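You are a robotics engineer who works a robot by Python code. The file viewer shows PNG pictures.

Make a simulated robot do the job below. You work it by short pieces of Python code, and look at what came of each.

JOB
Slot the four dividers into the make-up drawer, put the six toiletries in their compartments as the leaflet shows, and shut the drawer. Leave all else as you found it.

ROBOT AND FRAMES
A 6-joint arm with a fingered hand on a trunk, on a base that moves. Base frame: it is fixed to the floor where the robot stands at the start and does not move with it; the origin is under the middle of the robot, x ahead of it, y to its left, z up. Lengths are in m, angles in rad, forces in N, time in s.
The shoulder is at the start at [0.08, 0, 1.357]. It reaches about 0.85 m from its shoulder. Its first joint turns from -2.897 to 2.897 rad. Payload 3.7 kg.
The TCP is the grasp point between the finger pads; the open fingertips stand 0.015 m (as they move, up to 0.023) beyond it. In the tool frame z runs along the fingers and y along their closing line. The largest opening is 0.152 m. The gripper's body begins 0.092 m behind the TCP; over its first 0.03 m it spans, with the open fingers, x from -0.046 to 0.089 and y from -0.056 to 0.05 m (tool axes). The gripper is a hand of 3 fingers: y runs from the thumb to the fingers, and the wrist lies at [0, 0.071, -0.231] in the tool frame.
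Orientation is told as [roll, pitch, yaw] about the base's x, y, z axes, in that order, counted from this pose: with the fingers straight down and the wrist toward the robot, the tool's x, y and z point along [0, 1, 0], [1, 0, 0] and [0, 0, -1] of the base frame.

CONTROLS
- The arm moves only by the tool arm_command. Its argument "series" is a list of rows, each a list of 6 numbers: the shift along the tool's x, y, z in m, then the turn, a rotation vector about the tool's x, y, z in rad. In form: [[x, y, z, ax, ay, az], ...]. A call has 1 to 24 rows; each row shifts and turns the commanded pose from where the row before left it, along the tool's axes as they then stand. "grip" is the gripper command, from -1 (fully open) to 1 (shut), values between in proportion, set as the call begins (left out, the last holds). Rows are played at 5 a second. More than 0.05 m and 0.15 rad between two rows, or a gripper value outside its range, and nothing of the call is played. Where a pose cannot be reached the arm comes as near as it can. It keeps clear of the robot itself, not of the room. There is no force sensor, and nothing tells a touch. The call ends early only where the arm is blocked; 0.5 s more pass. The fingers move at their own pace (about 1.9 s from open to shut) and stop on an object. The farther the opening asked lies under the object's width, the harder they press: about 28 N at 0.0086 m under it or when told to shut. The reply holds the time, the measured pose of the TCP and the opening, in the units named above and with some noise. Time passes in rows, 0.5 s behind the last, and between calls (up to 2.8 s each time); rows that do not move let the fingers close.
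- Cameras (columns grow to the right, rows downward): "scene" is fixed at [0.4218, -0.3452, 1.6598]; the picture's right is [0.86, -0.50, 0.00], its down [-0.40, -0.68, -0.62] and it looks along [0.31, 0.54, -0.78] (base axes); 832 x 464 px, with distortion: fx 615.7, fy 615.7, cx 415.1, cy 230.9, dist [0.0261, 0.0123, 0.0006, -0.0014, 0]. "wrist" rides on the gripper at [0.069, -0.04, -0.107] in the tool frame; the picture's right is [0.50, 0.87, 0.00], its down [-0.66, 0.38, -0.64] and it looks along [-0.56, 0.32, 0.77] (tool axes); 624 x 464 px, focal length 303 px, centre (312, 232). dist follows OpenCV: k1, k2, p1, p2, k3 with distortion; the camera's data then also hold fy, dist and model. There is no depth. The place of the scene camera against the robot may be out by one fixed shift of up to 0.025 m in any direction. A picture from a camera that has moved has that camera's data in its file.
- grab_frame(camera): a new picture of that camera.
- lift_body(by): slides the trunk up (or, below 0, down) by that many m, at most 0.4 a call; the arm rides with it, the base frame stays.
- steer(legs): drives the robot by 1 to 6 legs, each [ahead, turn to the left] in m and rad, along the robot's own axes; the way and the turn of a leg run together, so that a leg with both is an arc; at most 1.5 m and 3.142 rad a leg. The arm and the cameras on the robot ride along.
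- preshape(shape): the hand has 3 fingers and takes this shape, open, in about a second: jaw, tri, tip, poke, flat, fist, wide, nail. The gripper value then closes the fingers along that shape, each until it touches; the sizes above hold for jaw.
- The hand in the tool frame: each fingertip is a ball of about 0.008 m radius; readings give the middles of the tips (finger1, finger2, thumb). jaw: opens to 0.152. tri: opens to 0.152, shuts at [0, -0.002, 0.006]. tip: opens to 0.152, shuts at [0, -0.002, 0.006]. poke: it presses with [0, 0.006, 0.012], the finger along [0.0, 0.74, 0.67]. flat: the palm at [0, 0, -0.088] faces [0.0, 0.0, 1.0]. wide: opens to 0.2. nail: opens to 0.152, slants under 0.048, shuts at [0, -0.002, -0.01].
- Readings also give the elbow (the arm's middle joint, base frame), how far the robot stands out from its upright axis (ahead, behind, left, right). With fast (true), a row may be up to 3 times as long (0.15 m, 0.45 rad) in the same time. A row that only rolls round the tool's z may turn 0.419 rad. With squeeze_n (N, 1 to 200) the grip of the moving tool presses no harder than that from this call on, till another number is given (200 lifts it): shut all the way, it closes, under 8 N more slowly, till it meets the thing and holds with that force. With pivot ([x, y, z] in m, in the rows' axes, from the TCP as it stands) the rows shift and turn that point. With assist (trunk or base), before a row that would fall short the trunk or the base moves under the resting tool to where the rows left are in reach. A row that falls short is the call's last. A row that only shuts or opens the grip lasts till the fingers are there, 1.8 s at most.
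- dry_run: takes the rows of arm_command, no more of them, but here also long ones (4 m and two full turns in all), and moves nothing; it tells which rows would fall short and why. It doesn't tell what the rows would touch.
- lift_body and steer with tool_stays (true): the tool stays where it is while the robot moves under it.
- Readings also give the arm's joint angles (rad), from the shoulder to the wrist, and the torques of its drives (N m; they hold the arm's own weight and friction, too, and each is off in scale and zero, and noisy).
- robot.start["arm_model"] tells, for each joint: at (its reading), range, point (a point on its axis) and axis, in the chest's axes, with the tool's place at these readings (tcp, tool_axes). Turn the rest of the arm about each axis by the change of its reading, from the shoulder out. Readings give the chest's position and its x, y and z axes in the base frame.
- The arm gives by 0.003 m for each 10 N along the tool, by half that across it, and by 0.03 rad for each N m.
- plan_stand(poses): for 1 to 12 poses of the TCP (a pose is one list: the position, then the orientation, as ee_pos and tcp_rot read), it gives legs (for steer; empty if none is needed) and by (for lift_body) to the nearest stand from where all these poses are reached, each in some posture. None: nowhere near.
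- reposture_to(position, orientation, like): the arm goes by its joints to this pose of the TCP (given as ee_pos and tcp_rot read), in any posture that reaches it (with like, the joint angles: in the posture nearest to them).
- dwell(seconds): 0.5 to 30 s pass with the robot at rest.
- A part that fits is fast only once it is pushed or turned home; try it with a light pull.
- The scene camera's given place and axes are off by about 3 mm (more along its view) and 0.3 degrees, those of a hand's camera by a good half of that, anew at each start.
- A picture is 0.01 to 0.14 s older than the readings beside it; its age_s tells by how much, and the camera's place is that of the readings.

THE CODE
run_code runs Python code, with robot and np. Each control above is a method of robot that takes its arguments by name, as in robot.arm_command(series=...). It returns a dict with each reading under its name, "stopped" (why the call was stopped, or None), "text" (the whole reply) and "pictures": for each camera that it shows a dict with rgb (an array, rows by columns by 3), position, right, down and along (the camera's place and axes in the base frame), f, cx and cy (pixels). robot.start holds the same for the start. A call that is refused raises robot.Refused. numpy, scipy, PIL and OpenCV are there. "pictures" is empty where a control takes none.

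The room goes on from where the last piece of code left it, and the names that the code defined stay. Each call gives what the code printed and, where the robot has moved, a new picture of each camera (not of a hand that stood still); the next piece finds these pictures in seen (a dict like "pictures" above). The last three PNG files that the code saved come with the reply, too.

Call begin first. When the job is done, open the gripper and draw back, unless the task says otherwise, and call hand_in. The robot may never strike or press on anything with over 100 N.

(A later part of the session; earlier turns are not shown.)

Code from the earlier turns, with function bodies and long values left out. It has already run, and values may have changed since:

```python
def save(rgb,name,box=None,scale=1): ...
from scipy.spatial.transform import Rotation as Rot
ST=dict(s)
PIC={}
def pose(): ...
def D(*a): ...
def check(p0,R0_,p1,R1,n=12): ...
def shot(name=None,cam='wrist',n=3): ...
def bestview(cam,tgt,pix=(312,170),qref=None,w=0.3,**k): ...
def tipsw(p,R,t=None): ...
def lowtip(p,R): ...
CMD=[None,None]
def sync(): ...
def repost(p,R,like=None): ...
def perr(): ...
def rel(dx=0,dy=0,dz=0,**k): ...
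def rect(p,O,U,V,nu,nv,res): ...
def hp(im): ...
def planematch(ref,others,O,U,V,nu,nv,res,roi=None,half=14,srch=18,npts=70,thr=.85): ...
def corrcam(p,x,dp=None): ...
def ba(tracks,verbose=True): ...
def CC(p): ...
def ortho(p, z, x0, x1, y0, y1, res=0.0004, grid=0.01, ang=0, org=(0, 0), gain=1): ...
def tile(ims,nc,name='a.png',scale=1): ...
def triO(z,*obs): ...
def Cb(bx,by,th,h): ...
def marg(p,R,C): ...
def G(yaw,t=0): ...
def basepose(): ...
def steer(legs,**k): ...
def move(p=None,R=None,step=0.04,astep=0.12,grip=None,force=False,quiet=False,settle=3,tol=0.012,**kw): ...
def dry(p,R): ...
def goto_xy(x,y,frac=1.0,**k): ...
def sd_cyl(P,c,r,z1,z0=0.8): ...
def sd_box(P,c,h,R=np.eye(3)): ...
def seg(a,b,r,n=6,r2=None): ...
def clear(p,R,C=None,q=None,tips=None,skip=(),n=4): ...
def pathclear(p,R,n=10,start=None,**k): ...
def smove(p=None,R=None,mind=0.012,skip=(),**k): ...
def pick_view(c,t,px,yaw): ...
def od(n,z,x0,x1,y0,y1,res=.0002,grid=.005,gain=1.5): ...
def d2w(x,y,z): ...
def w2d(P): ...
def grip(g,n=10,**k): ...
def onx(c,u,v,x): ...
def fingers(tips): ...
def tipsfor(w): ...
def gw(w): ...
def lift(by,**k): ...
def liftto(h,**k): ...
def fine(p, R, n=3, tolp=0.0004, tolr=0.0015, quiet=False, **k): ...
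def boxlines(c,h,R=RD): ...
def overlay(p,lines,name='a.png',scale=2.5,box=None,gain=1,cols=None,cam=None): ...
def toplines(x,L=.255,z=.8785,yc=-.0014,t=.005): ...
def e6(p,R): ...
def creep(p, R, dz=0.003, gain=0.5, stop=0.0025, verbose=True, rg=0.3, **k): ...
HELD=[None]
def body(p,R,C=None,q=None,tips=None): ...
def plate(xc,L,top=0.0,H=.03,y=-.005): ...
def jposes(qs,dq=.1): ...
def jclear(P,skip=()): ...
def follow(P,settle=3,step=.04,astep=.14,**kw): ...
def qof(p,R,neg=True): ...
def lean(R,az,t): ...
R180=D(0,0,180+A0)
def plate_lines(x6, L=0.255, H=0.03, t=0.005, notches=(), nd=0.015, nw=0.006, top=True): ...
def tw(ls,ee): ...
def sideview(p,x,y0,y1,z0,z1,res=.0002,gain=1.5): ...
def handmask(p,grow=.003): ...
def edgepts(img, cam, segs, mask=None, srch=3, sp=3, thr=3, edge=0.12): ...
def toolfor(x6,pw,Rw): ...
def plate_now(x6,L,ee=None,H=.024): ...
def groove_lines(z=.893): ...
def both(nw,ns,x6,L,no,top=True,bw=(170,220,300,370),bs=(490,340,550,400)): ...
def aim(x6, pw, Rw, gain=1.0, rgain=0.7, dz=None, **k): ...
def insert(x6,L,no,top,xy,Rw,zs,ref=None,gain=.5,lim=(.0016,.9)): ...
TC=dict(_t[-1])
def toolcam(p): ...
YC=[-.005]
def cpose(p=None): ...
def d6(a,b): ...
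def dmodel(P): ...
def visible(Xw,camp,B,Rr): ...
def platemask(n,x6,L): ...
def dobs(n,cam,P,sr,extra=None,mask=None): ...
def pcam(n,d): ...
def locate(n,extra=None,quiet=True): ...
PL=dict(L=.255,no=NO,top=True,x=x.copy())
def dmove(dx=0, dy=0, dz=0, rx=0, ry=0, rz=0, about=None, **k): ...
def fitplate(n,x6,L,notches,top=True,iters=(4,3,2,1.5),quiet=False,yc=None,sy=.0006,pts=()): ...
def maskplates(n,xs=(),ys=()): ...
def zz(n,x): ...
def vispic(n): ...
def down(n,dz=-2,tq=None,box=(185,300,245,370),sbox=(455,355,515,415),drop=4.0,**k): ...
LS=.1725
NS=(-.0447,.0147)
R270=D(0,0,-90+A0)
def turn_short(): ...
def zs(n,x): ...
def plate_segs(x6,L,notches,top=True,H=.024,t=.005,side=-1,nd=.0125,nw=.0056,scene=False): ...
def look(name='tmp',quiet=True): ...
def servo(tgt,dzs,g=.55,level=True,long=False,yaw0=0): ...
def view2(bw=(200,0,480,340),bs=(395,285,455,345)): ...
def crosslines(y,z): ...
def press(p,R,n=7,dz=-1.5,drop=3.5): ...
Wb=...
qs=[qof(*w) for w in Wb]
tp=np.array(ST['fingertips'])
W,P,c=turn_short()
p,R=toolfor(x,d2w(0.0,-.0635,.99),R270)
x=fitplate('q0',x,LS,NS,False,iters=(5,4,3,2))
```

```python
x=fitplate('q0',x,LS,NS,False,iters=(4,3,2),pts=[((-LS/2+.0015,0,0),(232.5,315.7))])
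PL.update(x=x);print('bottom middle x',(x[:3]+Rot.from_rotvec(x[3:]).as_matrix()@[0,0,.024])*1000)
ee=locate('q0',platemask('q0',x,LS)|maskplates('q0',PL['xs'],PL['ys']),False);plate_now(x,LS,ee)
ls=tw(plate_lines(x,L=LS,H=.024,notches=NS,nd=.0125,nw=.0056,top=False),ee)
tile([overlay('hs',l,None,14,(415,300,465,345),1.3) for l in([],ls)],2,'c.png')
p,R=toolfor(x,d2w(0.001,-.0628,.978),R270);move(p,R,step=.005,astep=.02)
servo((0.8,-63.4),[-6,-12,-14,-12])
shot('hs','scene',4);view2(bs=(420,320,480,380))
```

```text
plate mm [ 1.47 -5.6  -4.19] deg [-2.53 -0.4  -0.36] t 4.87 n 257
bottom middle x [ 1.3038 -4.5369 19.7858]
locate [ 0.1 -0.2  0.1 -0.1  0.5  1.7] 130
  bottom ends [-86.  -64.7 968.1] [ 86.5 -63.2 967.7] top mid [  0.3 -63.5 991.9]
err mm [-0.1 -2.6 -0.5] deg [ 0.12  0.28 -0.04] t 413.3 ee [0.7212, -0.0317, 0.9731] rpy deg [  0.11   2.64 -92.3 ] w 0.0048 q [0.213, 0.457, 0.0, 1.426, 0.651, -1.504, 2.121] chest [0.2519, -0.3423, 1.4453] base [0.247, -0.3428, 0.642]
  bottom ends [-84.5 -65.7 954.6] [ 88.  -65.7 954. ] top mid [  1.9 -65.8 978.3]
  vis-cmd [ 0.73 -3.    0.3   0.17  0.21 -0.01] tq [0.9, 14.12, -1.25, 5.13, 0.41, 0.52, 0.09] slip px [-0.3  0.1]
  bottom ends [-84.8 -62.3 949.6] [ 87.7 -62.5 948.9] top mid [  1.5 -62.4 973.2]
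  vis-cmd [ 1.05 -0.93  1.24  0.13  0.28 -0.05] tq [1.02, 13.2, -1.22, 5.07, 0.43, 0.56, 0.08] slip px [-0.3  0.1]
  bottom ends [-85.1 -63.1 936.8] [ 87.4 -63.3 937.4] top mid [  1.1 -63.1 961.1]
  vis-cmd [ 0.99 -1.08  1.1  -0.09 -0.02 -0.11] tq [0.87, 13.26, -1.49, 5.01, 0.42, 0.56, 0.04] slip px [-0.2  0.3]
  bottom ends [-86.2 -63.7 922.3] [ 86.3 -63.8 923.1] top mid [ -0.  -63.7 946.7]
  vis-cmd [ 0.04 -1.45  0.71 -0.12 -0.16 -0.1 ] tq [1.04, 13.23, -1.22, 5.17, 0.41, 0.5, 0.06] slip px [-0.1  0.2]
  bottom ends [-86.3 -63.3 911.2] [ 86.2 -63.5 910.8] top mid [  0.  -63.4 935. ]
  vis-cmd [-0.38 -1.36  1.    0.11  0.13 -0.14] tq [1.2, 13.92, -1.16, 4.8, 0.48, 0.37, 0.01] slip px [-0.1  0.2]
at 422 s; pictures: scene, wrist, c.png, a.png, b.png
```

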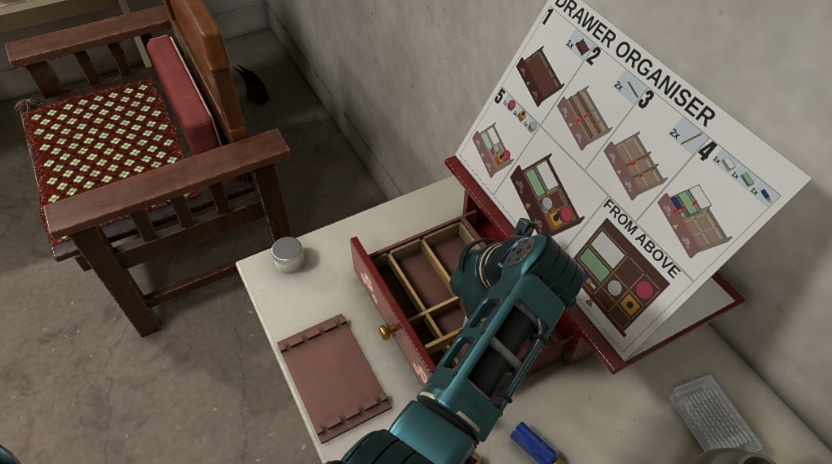

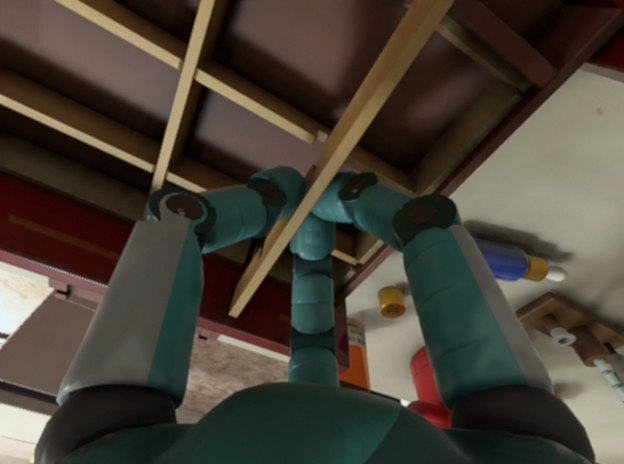

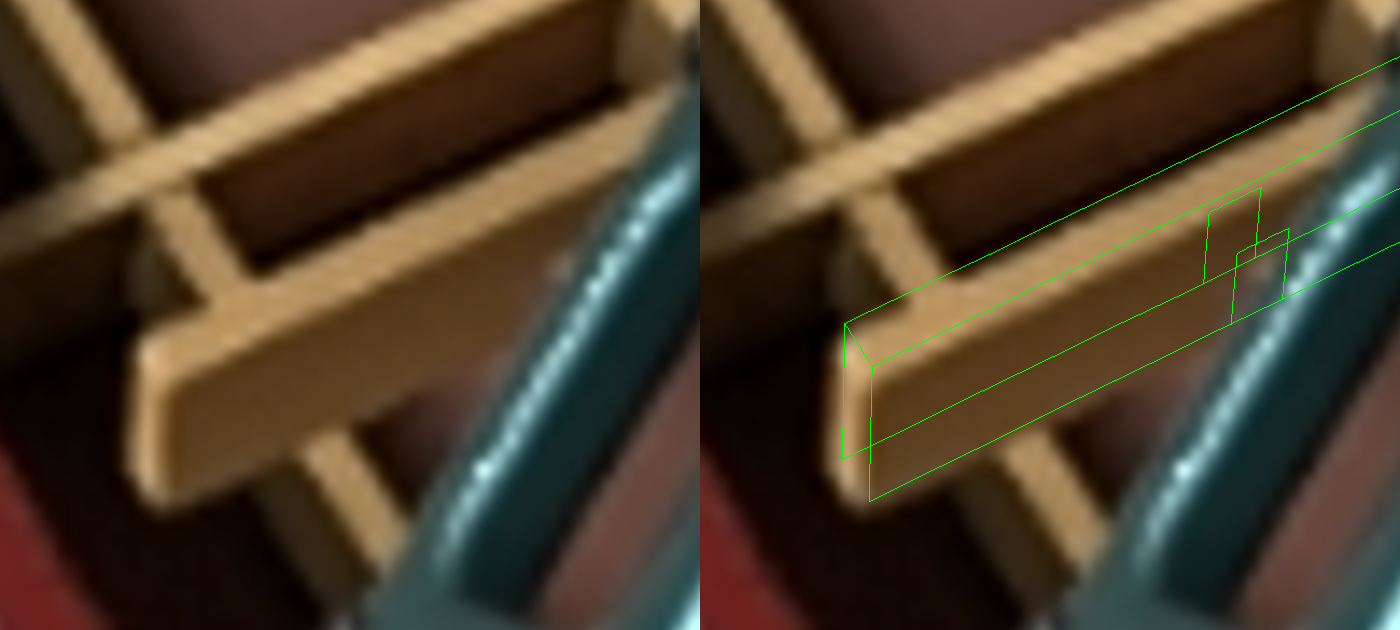

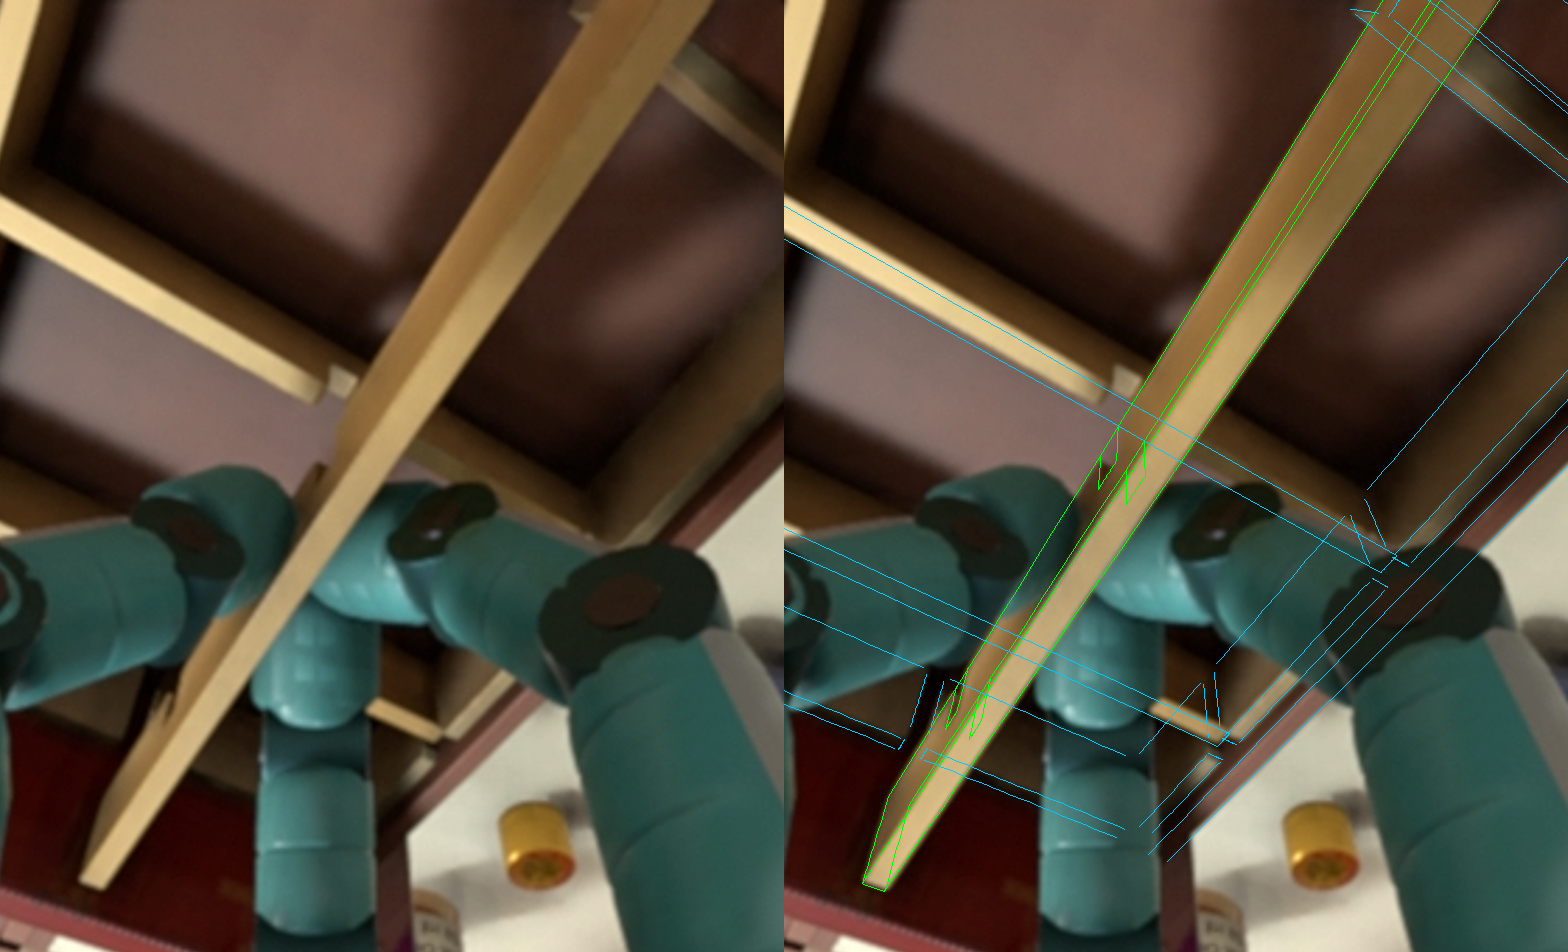

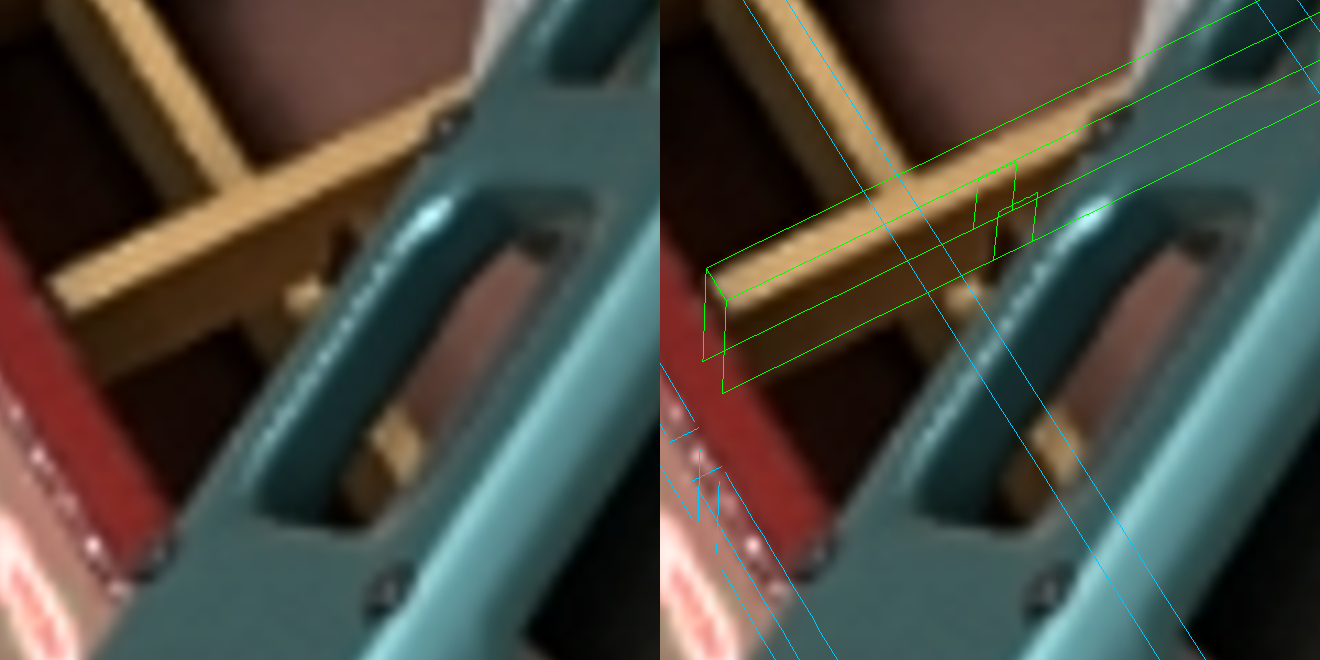

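```python
ok=servo((-0.5,-63.3),[-3,-3,-3,-2,-2,-2,-2,-2,-2],g=.4,level=False)
shot('hs','scene',3);view2(bs=(420,320,480,380))
```

```text
bottom ends [-86.3 -63.3 911.2] [ 86.2 -63.5 910.8] top mid [  0.  -63.4 935. ]
  vis-cmd [-0.37 -1.35  1.    0.09  0.14 -0.15] tq [1.2, 13.92, -1.16, 4.8, 0.48, 0.37, 0.01] slip px [-0.1  0.2]
  bottom ends [-87.6 -63.7 908. ] [ 84.9 -63.8 907.5] top mid [ -1.2 -63.8 931.7]
  vis-cmd [-1.46 -1.71  0.74  0.11  0.16 -0.16] tq [0.94, 13.42, -1.26, 5.1, 0.44, 0.46, 0.07] slip px [-0.1  0.2]
  bottom ends [-86.8 -63.  905. ] [ 85.7 -62.9 904.7] top mid [ -0.5 -63.  928.8]
  vis-cmd [-1.05 -1.09  0.83  0.01  0.09 -0.08] tq [1.07, 13.38, -1.04, 5.28, 0.43, 0.49, 0.04] slip px [-0.1  0.3]
  bottom ends [-86.7 -63.4 902.4] [ 85.8 -63.5 901.7] top mid [ -0.3 -63.5 926.1]
  vis-cmd [-0.91 -1.51  1.05  0.2   0.21 -0.16] tq [0.94, 13.28, -1.03, 5.14, 0.43, 0.48, 0.04] slip px [-0.1  0.3]
  bottom ends [-85.6 -63.  900.1] [ 86.9 -63.2 899.7] top mid [  0.7 -63.2 923.9]
  vis-cmd [ 0.13 -1.23  0.89  0.19  0.13 -0.21] tq [1.16, 13.26, -1.21, 5.31, 0.42, 0.63, -0.02] slip px [-1.   2.2]
contact
at 427 s; pictures: scene, wrist, a.png, b.png
```

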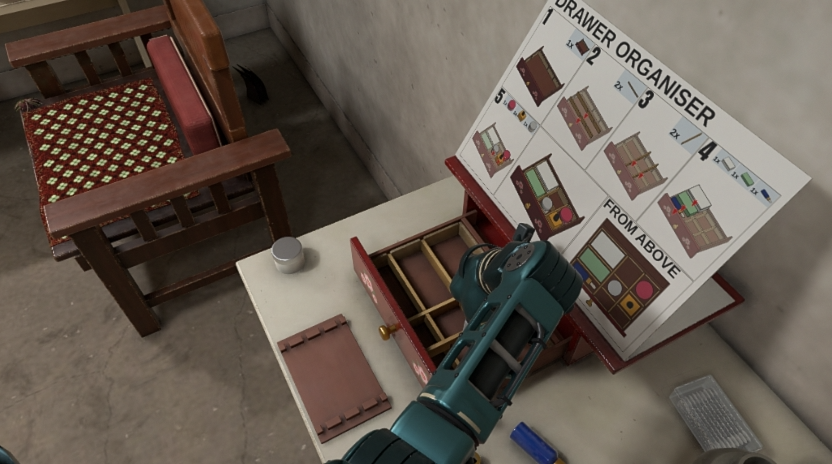

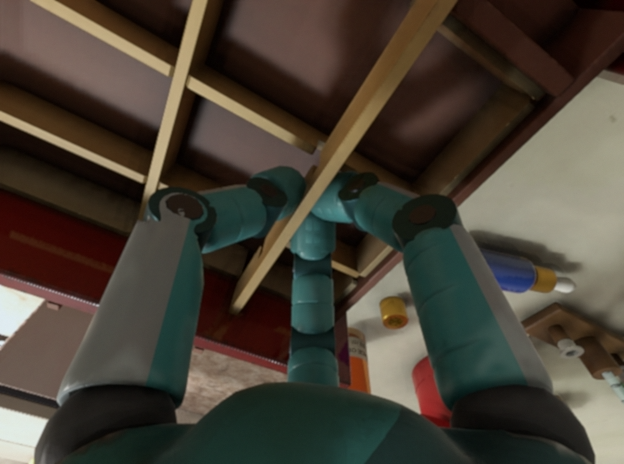

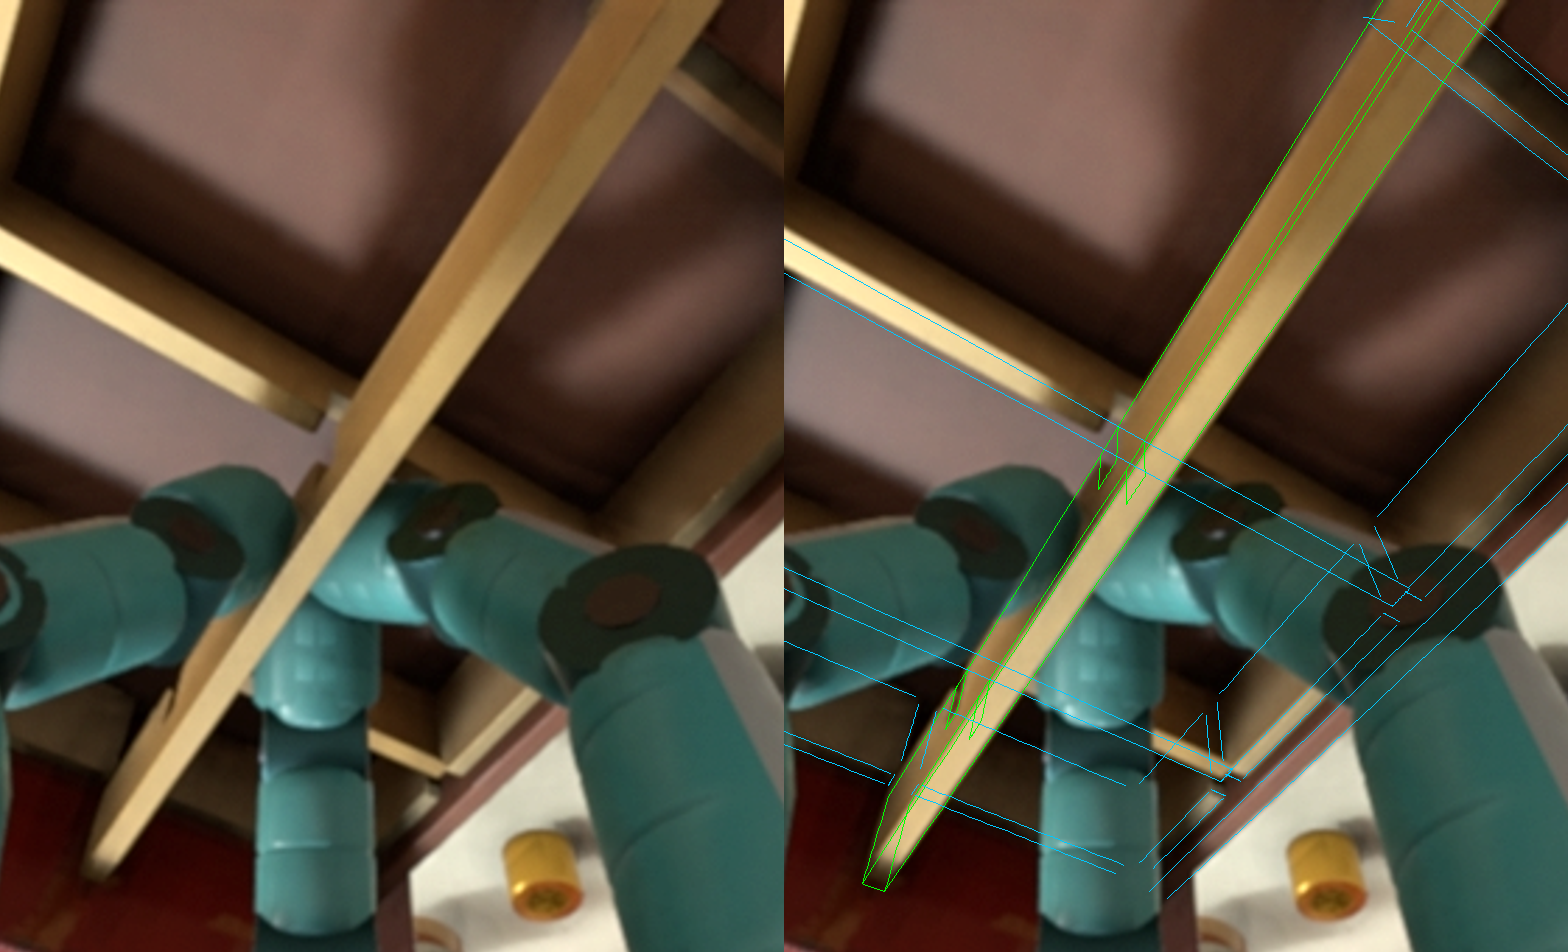

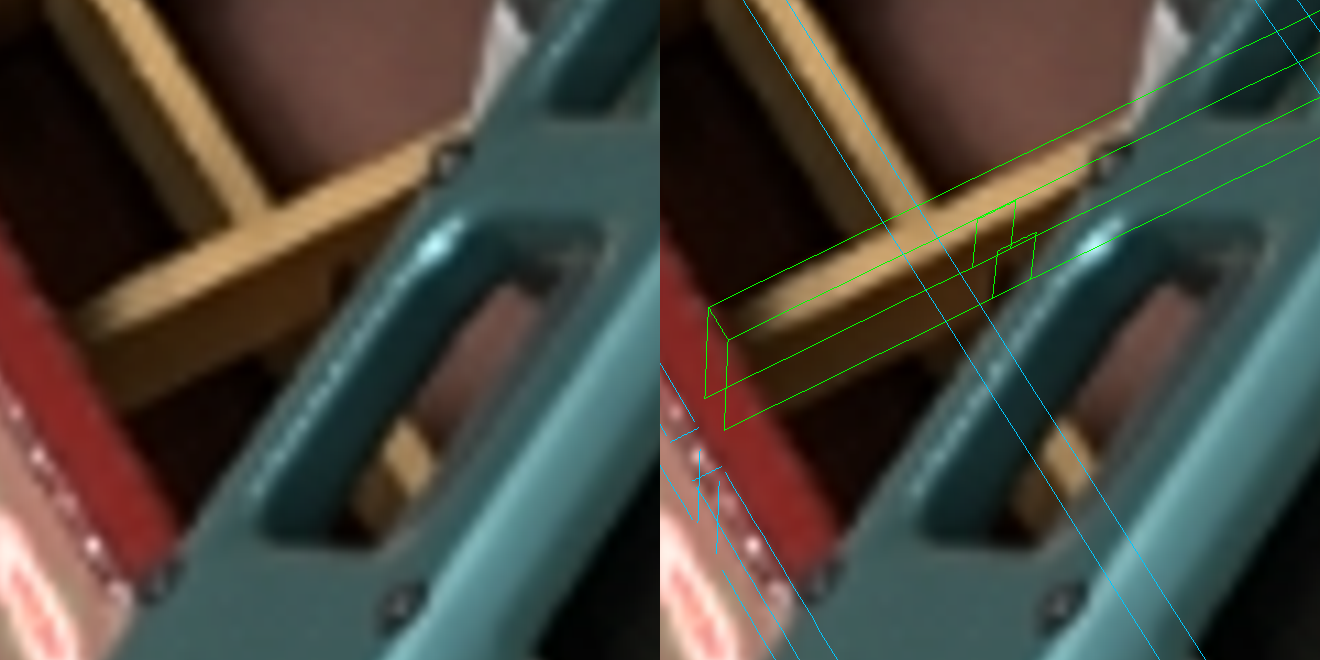

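```python
import inspect
dmove(dz=2)
dmove(dx=-1.8)
print(look())
```

```text
  bottom ends [-86.7 -63.3 902. ] [ 85.8 -63.5 901.4] top mid [ -0.4 -63.5 925.7]
  vis-cmd [ 0.84 -1.58  0.67  0.2   0.19 -0.18] tq [0.87, 13.69, -1.09, 5.06, 0.44, 0.47, 0.04] slip px [-0.2  0.5]
(array([-86.7448, -63.3267, 901.9976]), array([ 85.754 , -63.4894, 901.3782]))
at 430 s; pictures: scene, wrist
```

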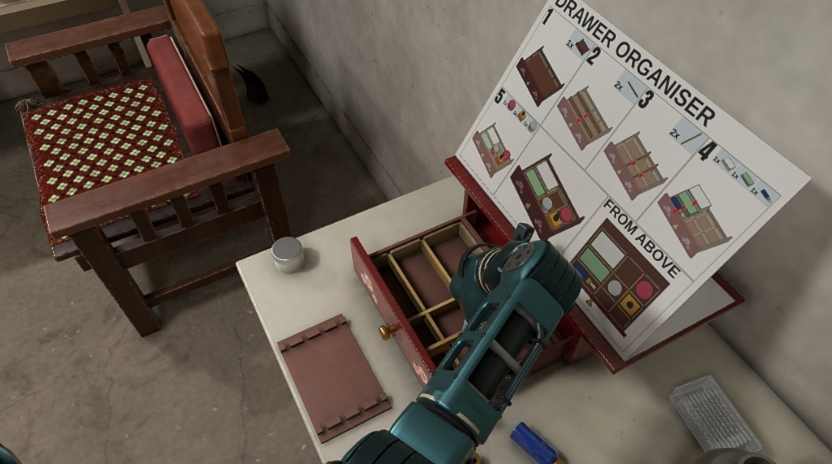

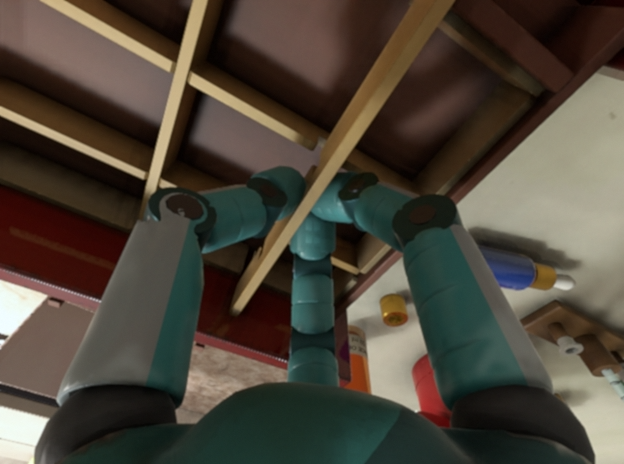

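```python
dmove(dx=-1.0)
print(servo((-1.5,-63.3),[-2]*3,g=.4,level=False))
```

```text
bottom ends [-85.7 -62.9 902.8] [ 86.8 -63.  902.2] top mid [  0.6 -63.  926.5]
  vis-cmd [ 2.85 -1.19  1.45  0.24  0.18 -0.16] tq [1.14, 13.4, -1.38, 5.11, 0.44, 0.45, 0.07] slip px [-0.2  0.5]
  bottom ends [-87.8 -63.9 900.3] [ 84.7 -64.2 899.7] top mid [ -1.5 -64.1 924. ]
  vis-cmd [ 1.57 -2.07  1.    0.14  0.2  -0.26] tq [0.69, 12.78, -1.24, 4.61, 0.48, 0.04, 0.18] slip px [-0.8  1.8]
contact
False
at 432 s; pictures: scene, wrist
```

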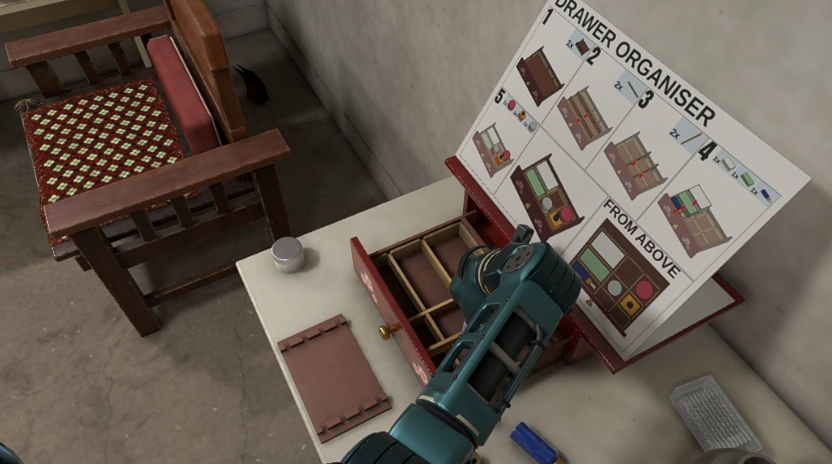

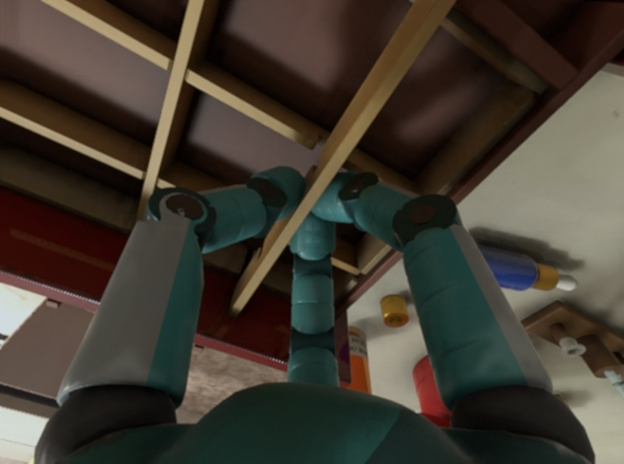

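```python
dmove(dz=2)
dmove(dx=-1.2,dy=.3)
look()
dmove(dz=-2);look()
if np.abs(PL['slip']).max()<1.5:
    dmove(dz=-1.5);look()
```

```text
bottom ends [-87.9 -63.6 900.9] [ 84.6 -63.7 900.4] top mid [ -1.6 -63.6 924.7]
  vis-cmd [ 2.67 -1.97 -0.31  0.09  0.16 -0.18] tq [0.44, 12.27, -1.21, 4.69, 0.65, -0.14, 0.27] slip px [ 0.  -0.2]
  bottom ends [-87.9 -63.5 900. ] [ 84.6 -63.8 899.8] top mid [ -1.6 -63.7 923.9]
  vis-cmd [ 2.62 -2.05  0.89  0.17  0.04 -0.25] tq [-0.04, 11.18, -1.11, 3.99, 0.79, -0.74, 0.58] slip px [ 0.4 -1.1]
  bottom ends [-87.8 -63.9 898.3] [ 84.7 -64.  898.1] top mid [ -1.5 -64.  922.2]
  vis-cmd [ 2.73 -2.32  0.68  0.18  0.05 -0.19] tq [0.15, 11.67, -1.1, 4.21, 0.64, -0.47, 0.39] slip px [ 0.6 -1.4]
at 437 s; pictures: scene, wrist
```

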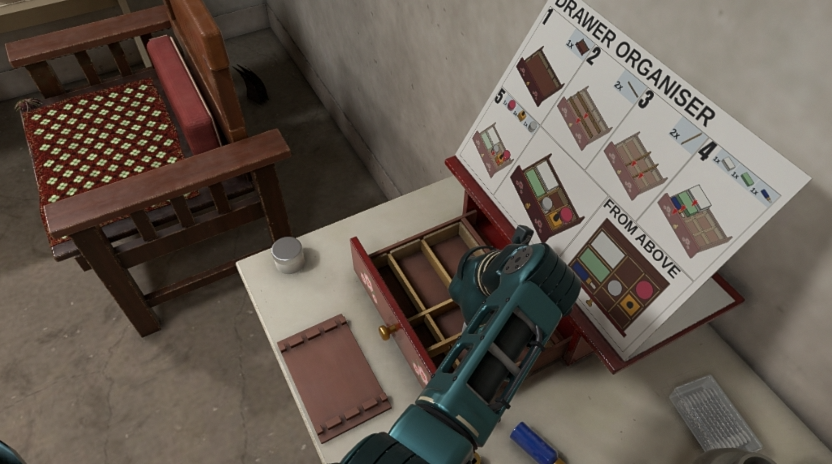

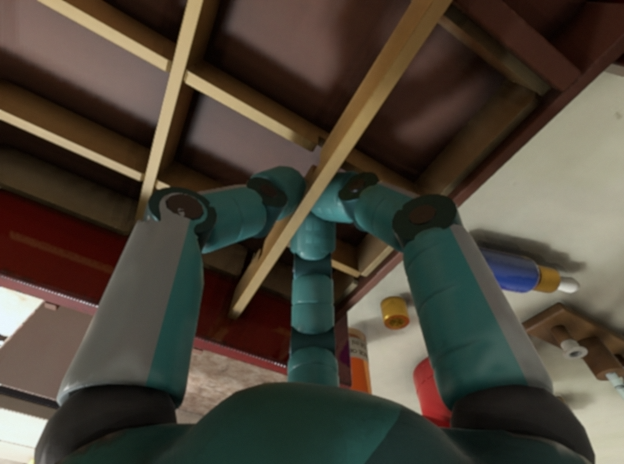

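```python
dmove(dz=-1.5,dx=.3);look()
dmove(dx=.6,dy=.3);look()
dmove(dz=-2);look()
```

```text
bottom ends [-87.6 -63.4 897.7] [ 84.9 -63.5 897. ] top mid [ -1.3 -63.5 921.3]
  vis-cmd [ 2.66 -1.85  1.33  0.13  0.2  -0.18] tq [0.2, 12.04, -1.18, 4.35, 0.62, -0.25, 0.34] slip px [ 1.4 -3. ]
  bottom ends [-87.7 -63.7 897.8] [ 84.8 -63.9 897.2] top mid [ -1.4 -63.8 921.5]
  vis-cmd [ 1.97 -2.42  1.51  0.11  0.17 -0.21] tq [0.19, 11.28, -0.98, 4.09, 0.66, -0.42, 0.37] slip px [ 0.9 -2.1]
  bottom ends [-87.6 -63.  896. ] [ 84.8 -63.3 895.6] top mid [ -1.3 -63.2 919.8]
  vis-cmd [ 2.01 -1.78  1.76  0.13  0.13 -0.23] tq [0.14, 11.59, -1.37, 4.2, 0.77, -0.6, 0.46] slip px [ 1.5 -3.2]
at 440 s; pictures: scene, wrist
```

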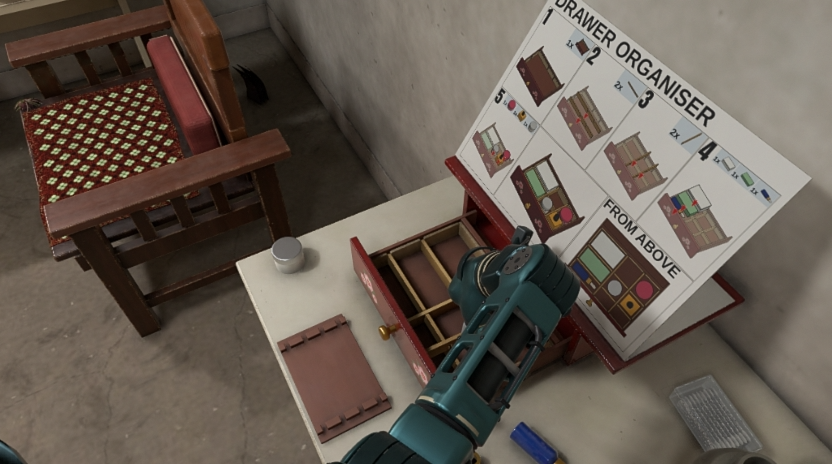

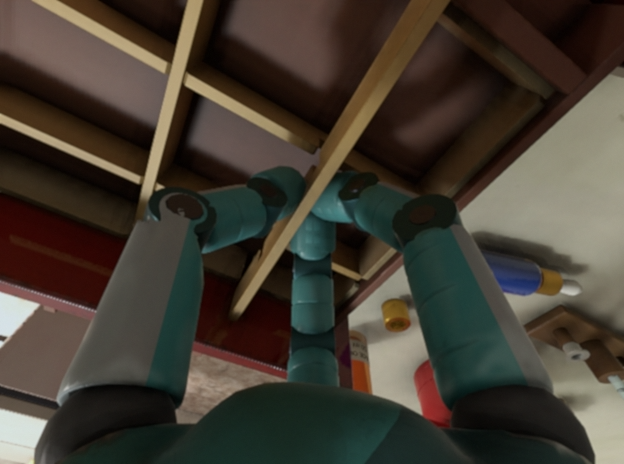

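```python
dmove(dx=.9);look()
dmove(dx=.5,dz=-1.5);look()
```

```text
bottom ends [-87.6 -63.  895.4] [ 84.9 -63.1 894.7] top mid [ -1.3 -63.1 919.1]
  vis-cmd [ 1.19 -1.68  1.04  0.14  0.22 -0.2 ] tq [0.06, 11.98, -1.31, 4.58, 0.73, -0.23, 0.35] slip px [ 1.1 -2.6]
  bottom ends [-88.  -61.2 895.8] [ 84.5 -61.3 895.1] top mid [ -1.6 -61.3 919.4]
  vis-cmd [ 0.36  0.14  2.93  0.3   0.24 -0.18] tq [0.86, 12.65, -1.38, 4.85, 0.5, 0.3, 0.1] slip px [ 0.7 -1.5]
at 442 s; pictures: scene, wrist
```

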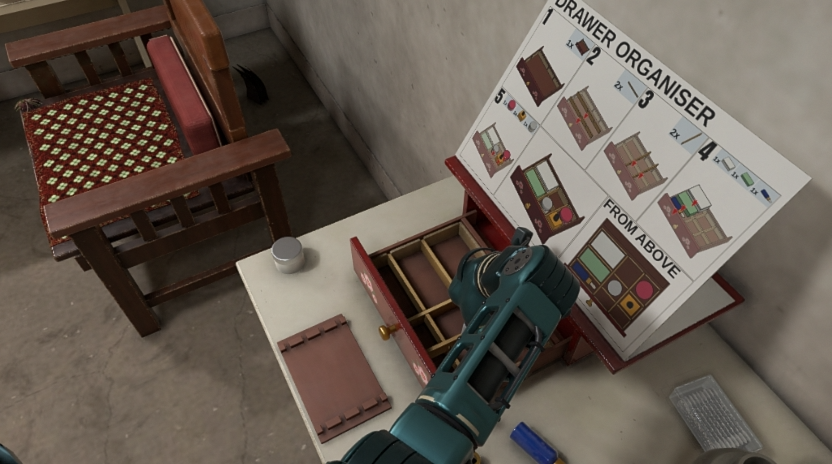

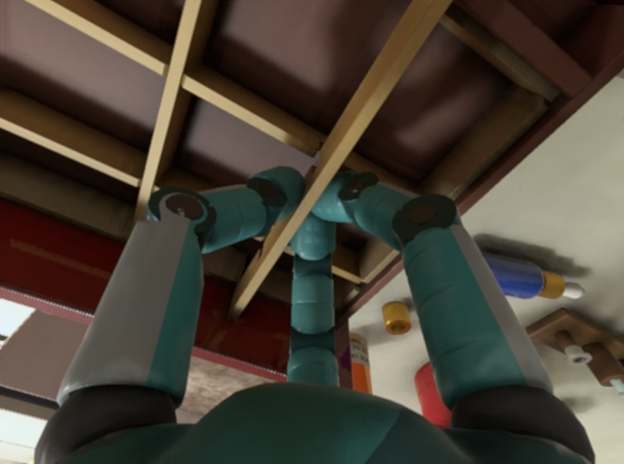

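```python
look()
dmove(dx=.3,dz=-2);look()
dmove(dz=-2);look()
```

```text
bottom ends [-88.  -61.2 895.8] [ 84.5 -61.3 895.1] top mid [ -1.6 -61.3 919.5]
  vis-cmd [ 0.37  0.14  2.93  0.31  0.24 -0.18] tq [0.86, 12.65, -1.38, 4.85, 0.5, 0.3, 0.1] slip px [ 0.7 -1.5]
  bottom ends [-87.1 -62.6 891.9] [ 85.4 -63.1 891. ] top mid [ -0.7 -62.9 915.4]
  vis-cmd [ 0.89 -1.45  0.93  0.15  0.3  -0.29] tq [0.9, 13.44, -1.25, 4.72, 0.47, 0.47, 0.05] slip px [ 0.4 -1. ]
  bottom ends [-87.1 -62.9 889.6] [ 85.4 -63.1 888.8] top mid [ -0.8 -63.1 913.2]
  vis-cmd [ 0.88 -1.62  0.72  0.14  0.26 -0.2 ] tq [0.81, 13.42, -1.18, 5.04, 0.47, 0.56, 0.02] slip px [ 1.1 -2.4]
at 445 s; pictures: scene, wrist
```

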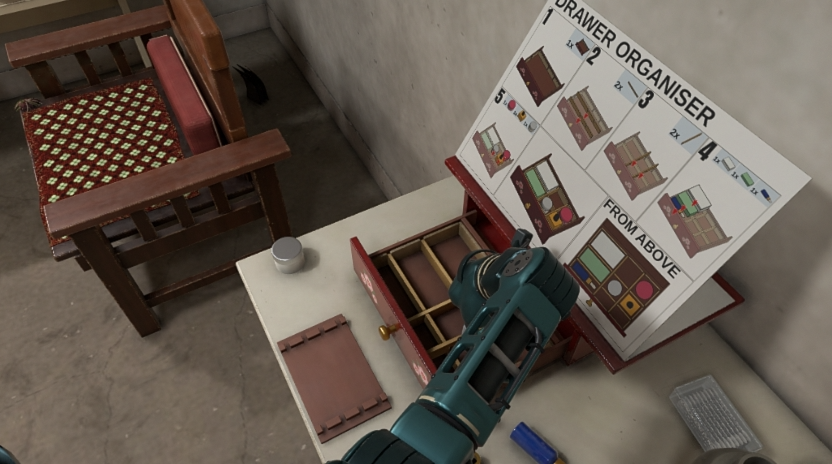

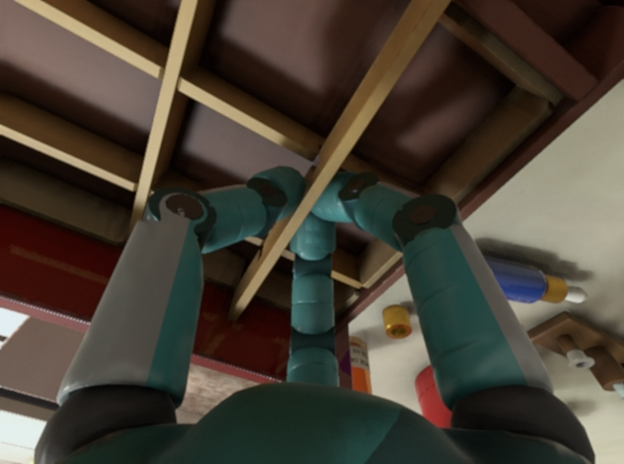

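```python
dmove(dz=-2);look()
dmove(dz=-2);look()
print(CMD[0],ST['fingertips'])
```

```text
bottom ends [-87.  -63.2 887.9] [ 85.5 -63.2 887.4] top mid [ -0.7 -63.2 911.7]
  vis-cmd [ 0.97 -1.81  1.16  0.12  0.16 -0.15] tq [1.09, 13.04, -1.17, 5.1, 0.5, 0.45, 0.05] slip px [ 0.8 -1.4]
  bottom ends [-87.5 -62.9 885.1] [ 85.  -63.  884.6] top mid [ -1.2 -63.  908.8]
  vis-cmd [ 0.43 -1.54  0.33  0.05  0.14 -0.18] tq [0.17, 13.08, -1.37, 4.92, 0.69, 0.34, 0.16] slip px [ 0.6 -1.6]
[ 0.7186 -0.0277  0.9041] [[0.005, 0.0028, 0.0046], [-0.006, 0.0035, 0.0048], [-0.0002, -0.0115, 0.006]]
at 448 s; pictures: scene, wrist
```

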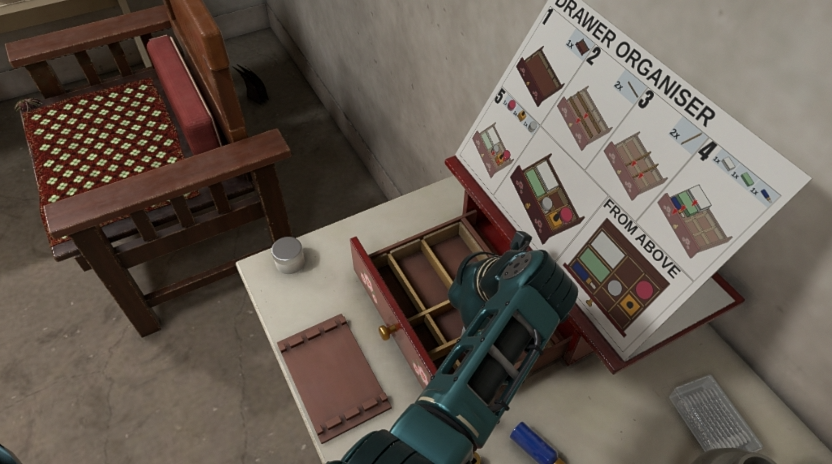

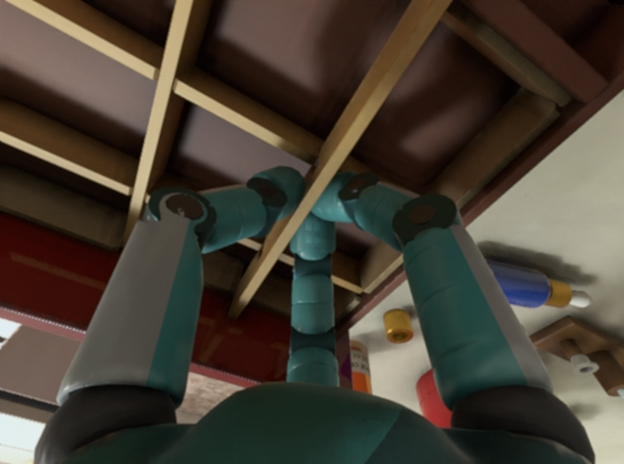

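```python
grip(gw(.02),6)
dmove(dz=15);HELD[0]=None
shot('c4',n=2)
```

```text
w 0.0196 [[0.0149, 0.0087, 0.0058], [-0.0167, 0.0086, 0.0063], [-0.0006, -0.0181, 0.0054]]
at 453 s; pictures: scene, wrist
```

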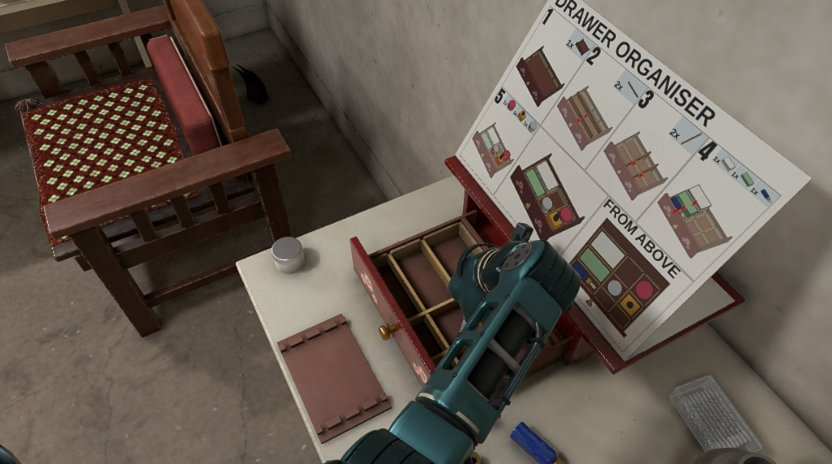

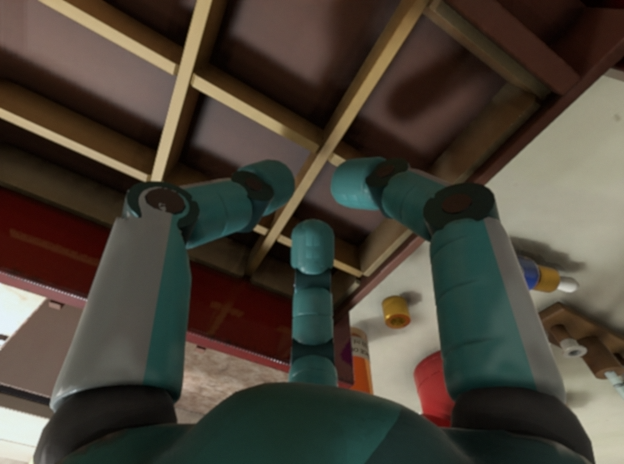

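```python
grip(1,5)
press(d2w(-.008,-.0583,.907),R270,n=8)
dmove(dz=25,step=.006)
grip(gw(.06),5)
dmove(dz=30,step=.01)
PL['ys']=[.0063,-.0635]
shot('c5',n=2);PIC['c5']['ee']=locate('c5',None,False)
overlay(vispic('c5'),crosslines(-.0635,.8895)+crosslines(.0063,.8895),'a.png',scale=2.2,gain=1.5)
```

```text
w 0.0003 [[0.0054, 0.0032, 0.0057], [-0.0064, 0.003, 0.0057], [-0.0006, -0.0059, 0.0066]]
z 905.5 [ 1.5  -1.35 -0.01] [0.83, 13.43, -1.16, 4.87, 0.41, 0.45, 0.07]
z 905.2 [ 1.58 -1.33  1.23] [1.06, 12.25, -1.15, 4.27, 0.31, 0.32, 0.07]
z 905.1 [ 1.36 -0.89  2.63] [1.0, 11.15, -1.28, 3.34, 0.15, 0.33, 0.03]
z 905.8 [ 1.73 -1.1   4.79] [0.51, 9.2, -1.32, 2.18, 0.21, 0.28, 0.08]
w 0.0602 [[0.0328, 0.0189, 0.0061], [-0.0329, 0.0186, 0.0061], [0.0006, -0.0377, 0.0055]]
locate [ 0.1  0.  -1.   0.8 -0.2  0.6] 187
at 466 s; pictures: scene, wrist, a.png
```

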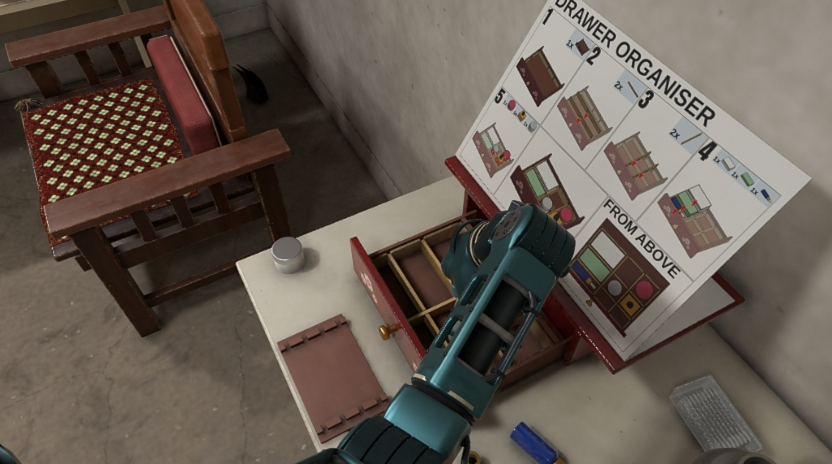

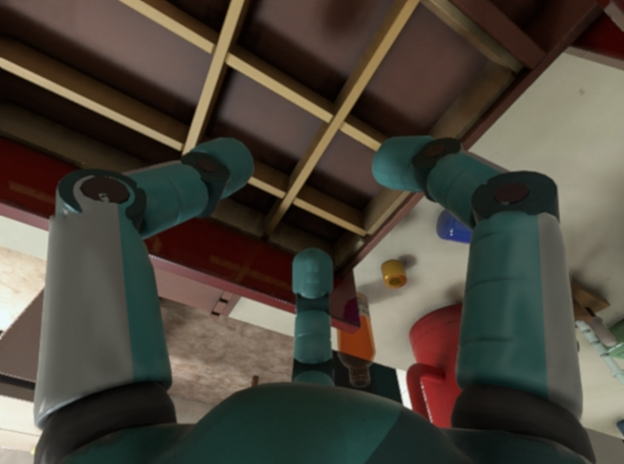

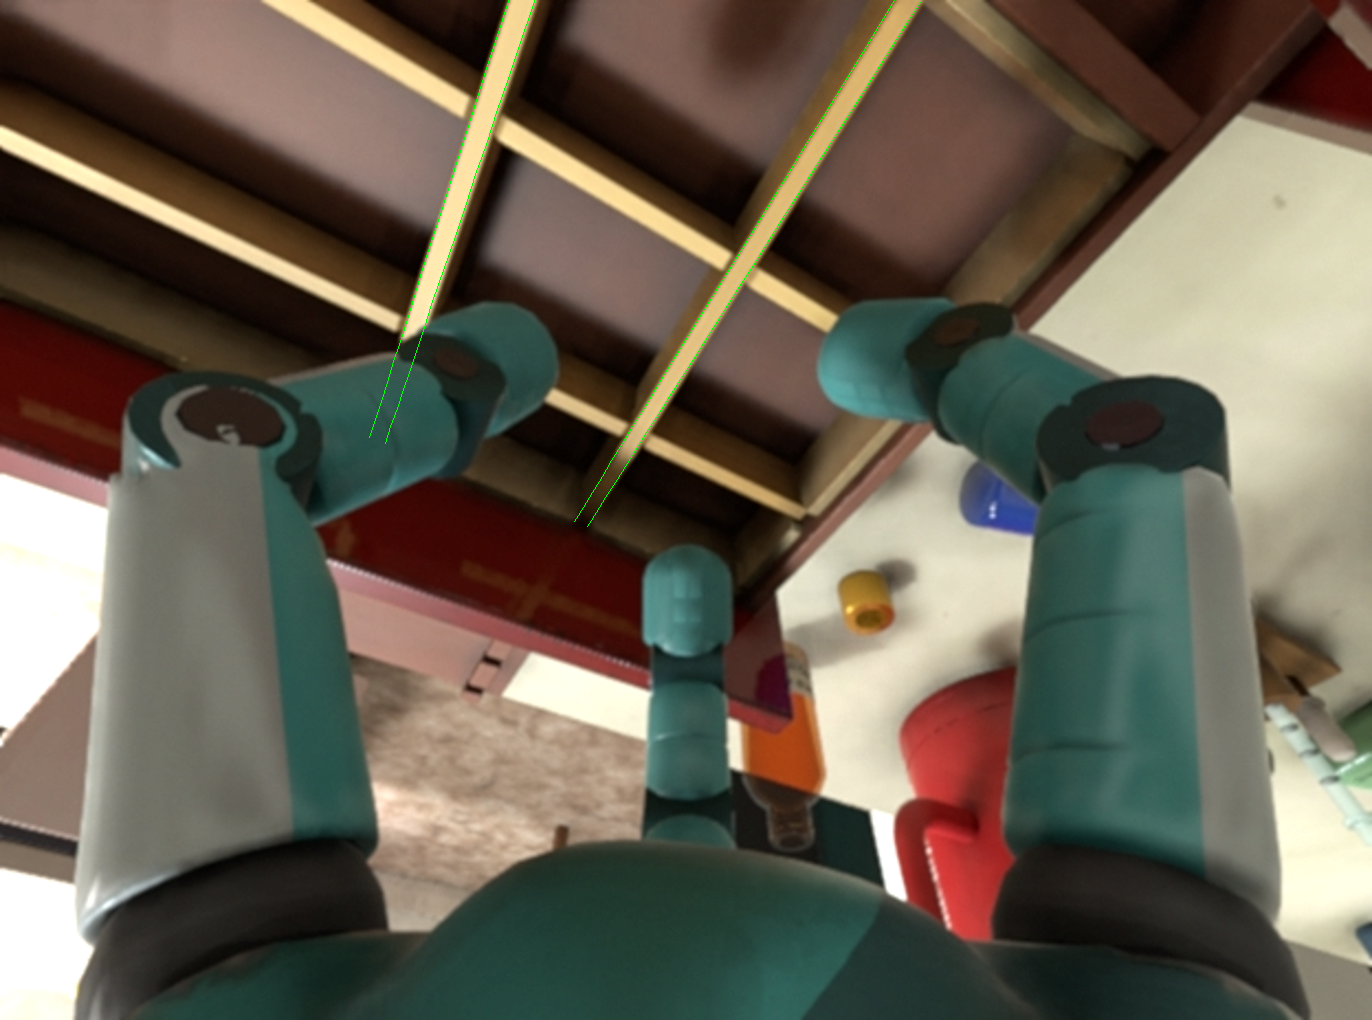

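```python
def big(n,name,scale=2,gain=1,box=None):
    return overlay(n,[],name,scale=scale,gain=gain,box=box)
big('v1','a.png');big('v2','b.png');big('v3','c.png')
for n in ['v1','v2','v3','u1','g3','q0']: print(n,PIC[n]['position'],PIC[n]['along'])
```

```text
v1 [ 0.4997 -0.0017  1.2823] [ 0.3197 -0.0027 -0.9475]
v2 [ 0.4706 -0.1679  1.3496] [ 0.4623 -0.2935 -0.8368]
v3 [ 0.3972 -0.4862  1.3593] [ 0.6615  0.1473 -0.7353]
u1 [ 0.2226 -0.3035  1.1348] [ 0.2339 -0.2483 -0.94  ]
g3 [0.6916 0.09   1.1231] [-0.054  -0.6028 -0.796 ]
q0 [0.7898 0.0047 1.0952] [-0.5634 -0.2824 -0.7765]
at 466 s; pictures: a.png, b.png, c.png
```

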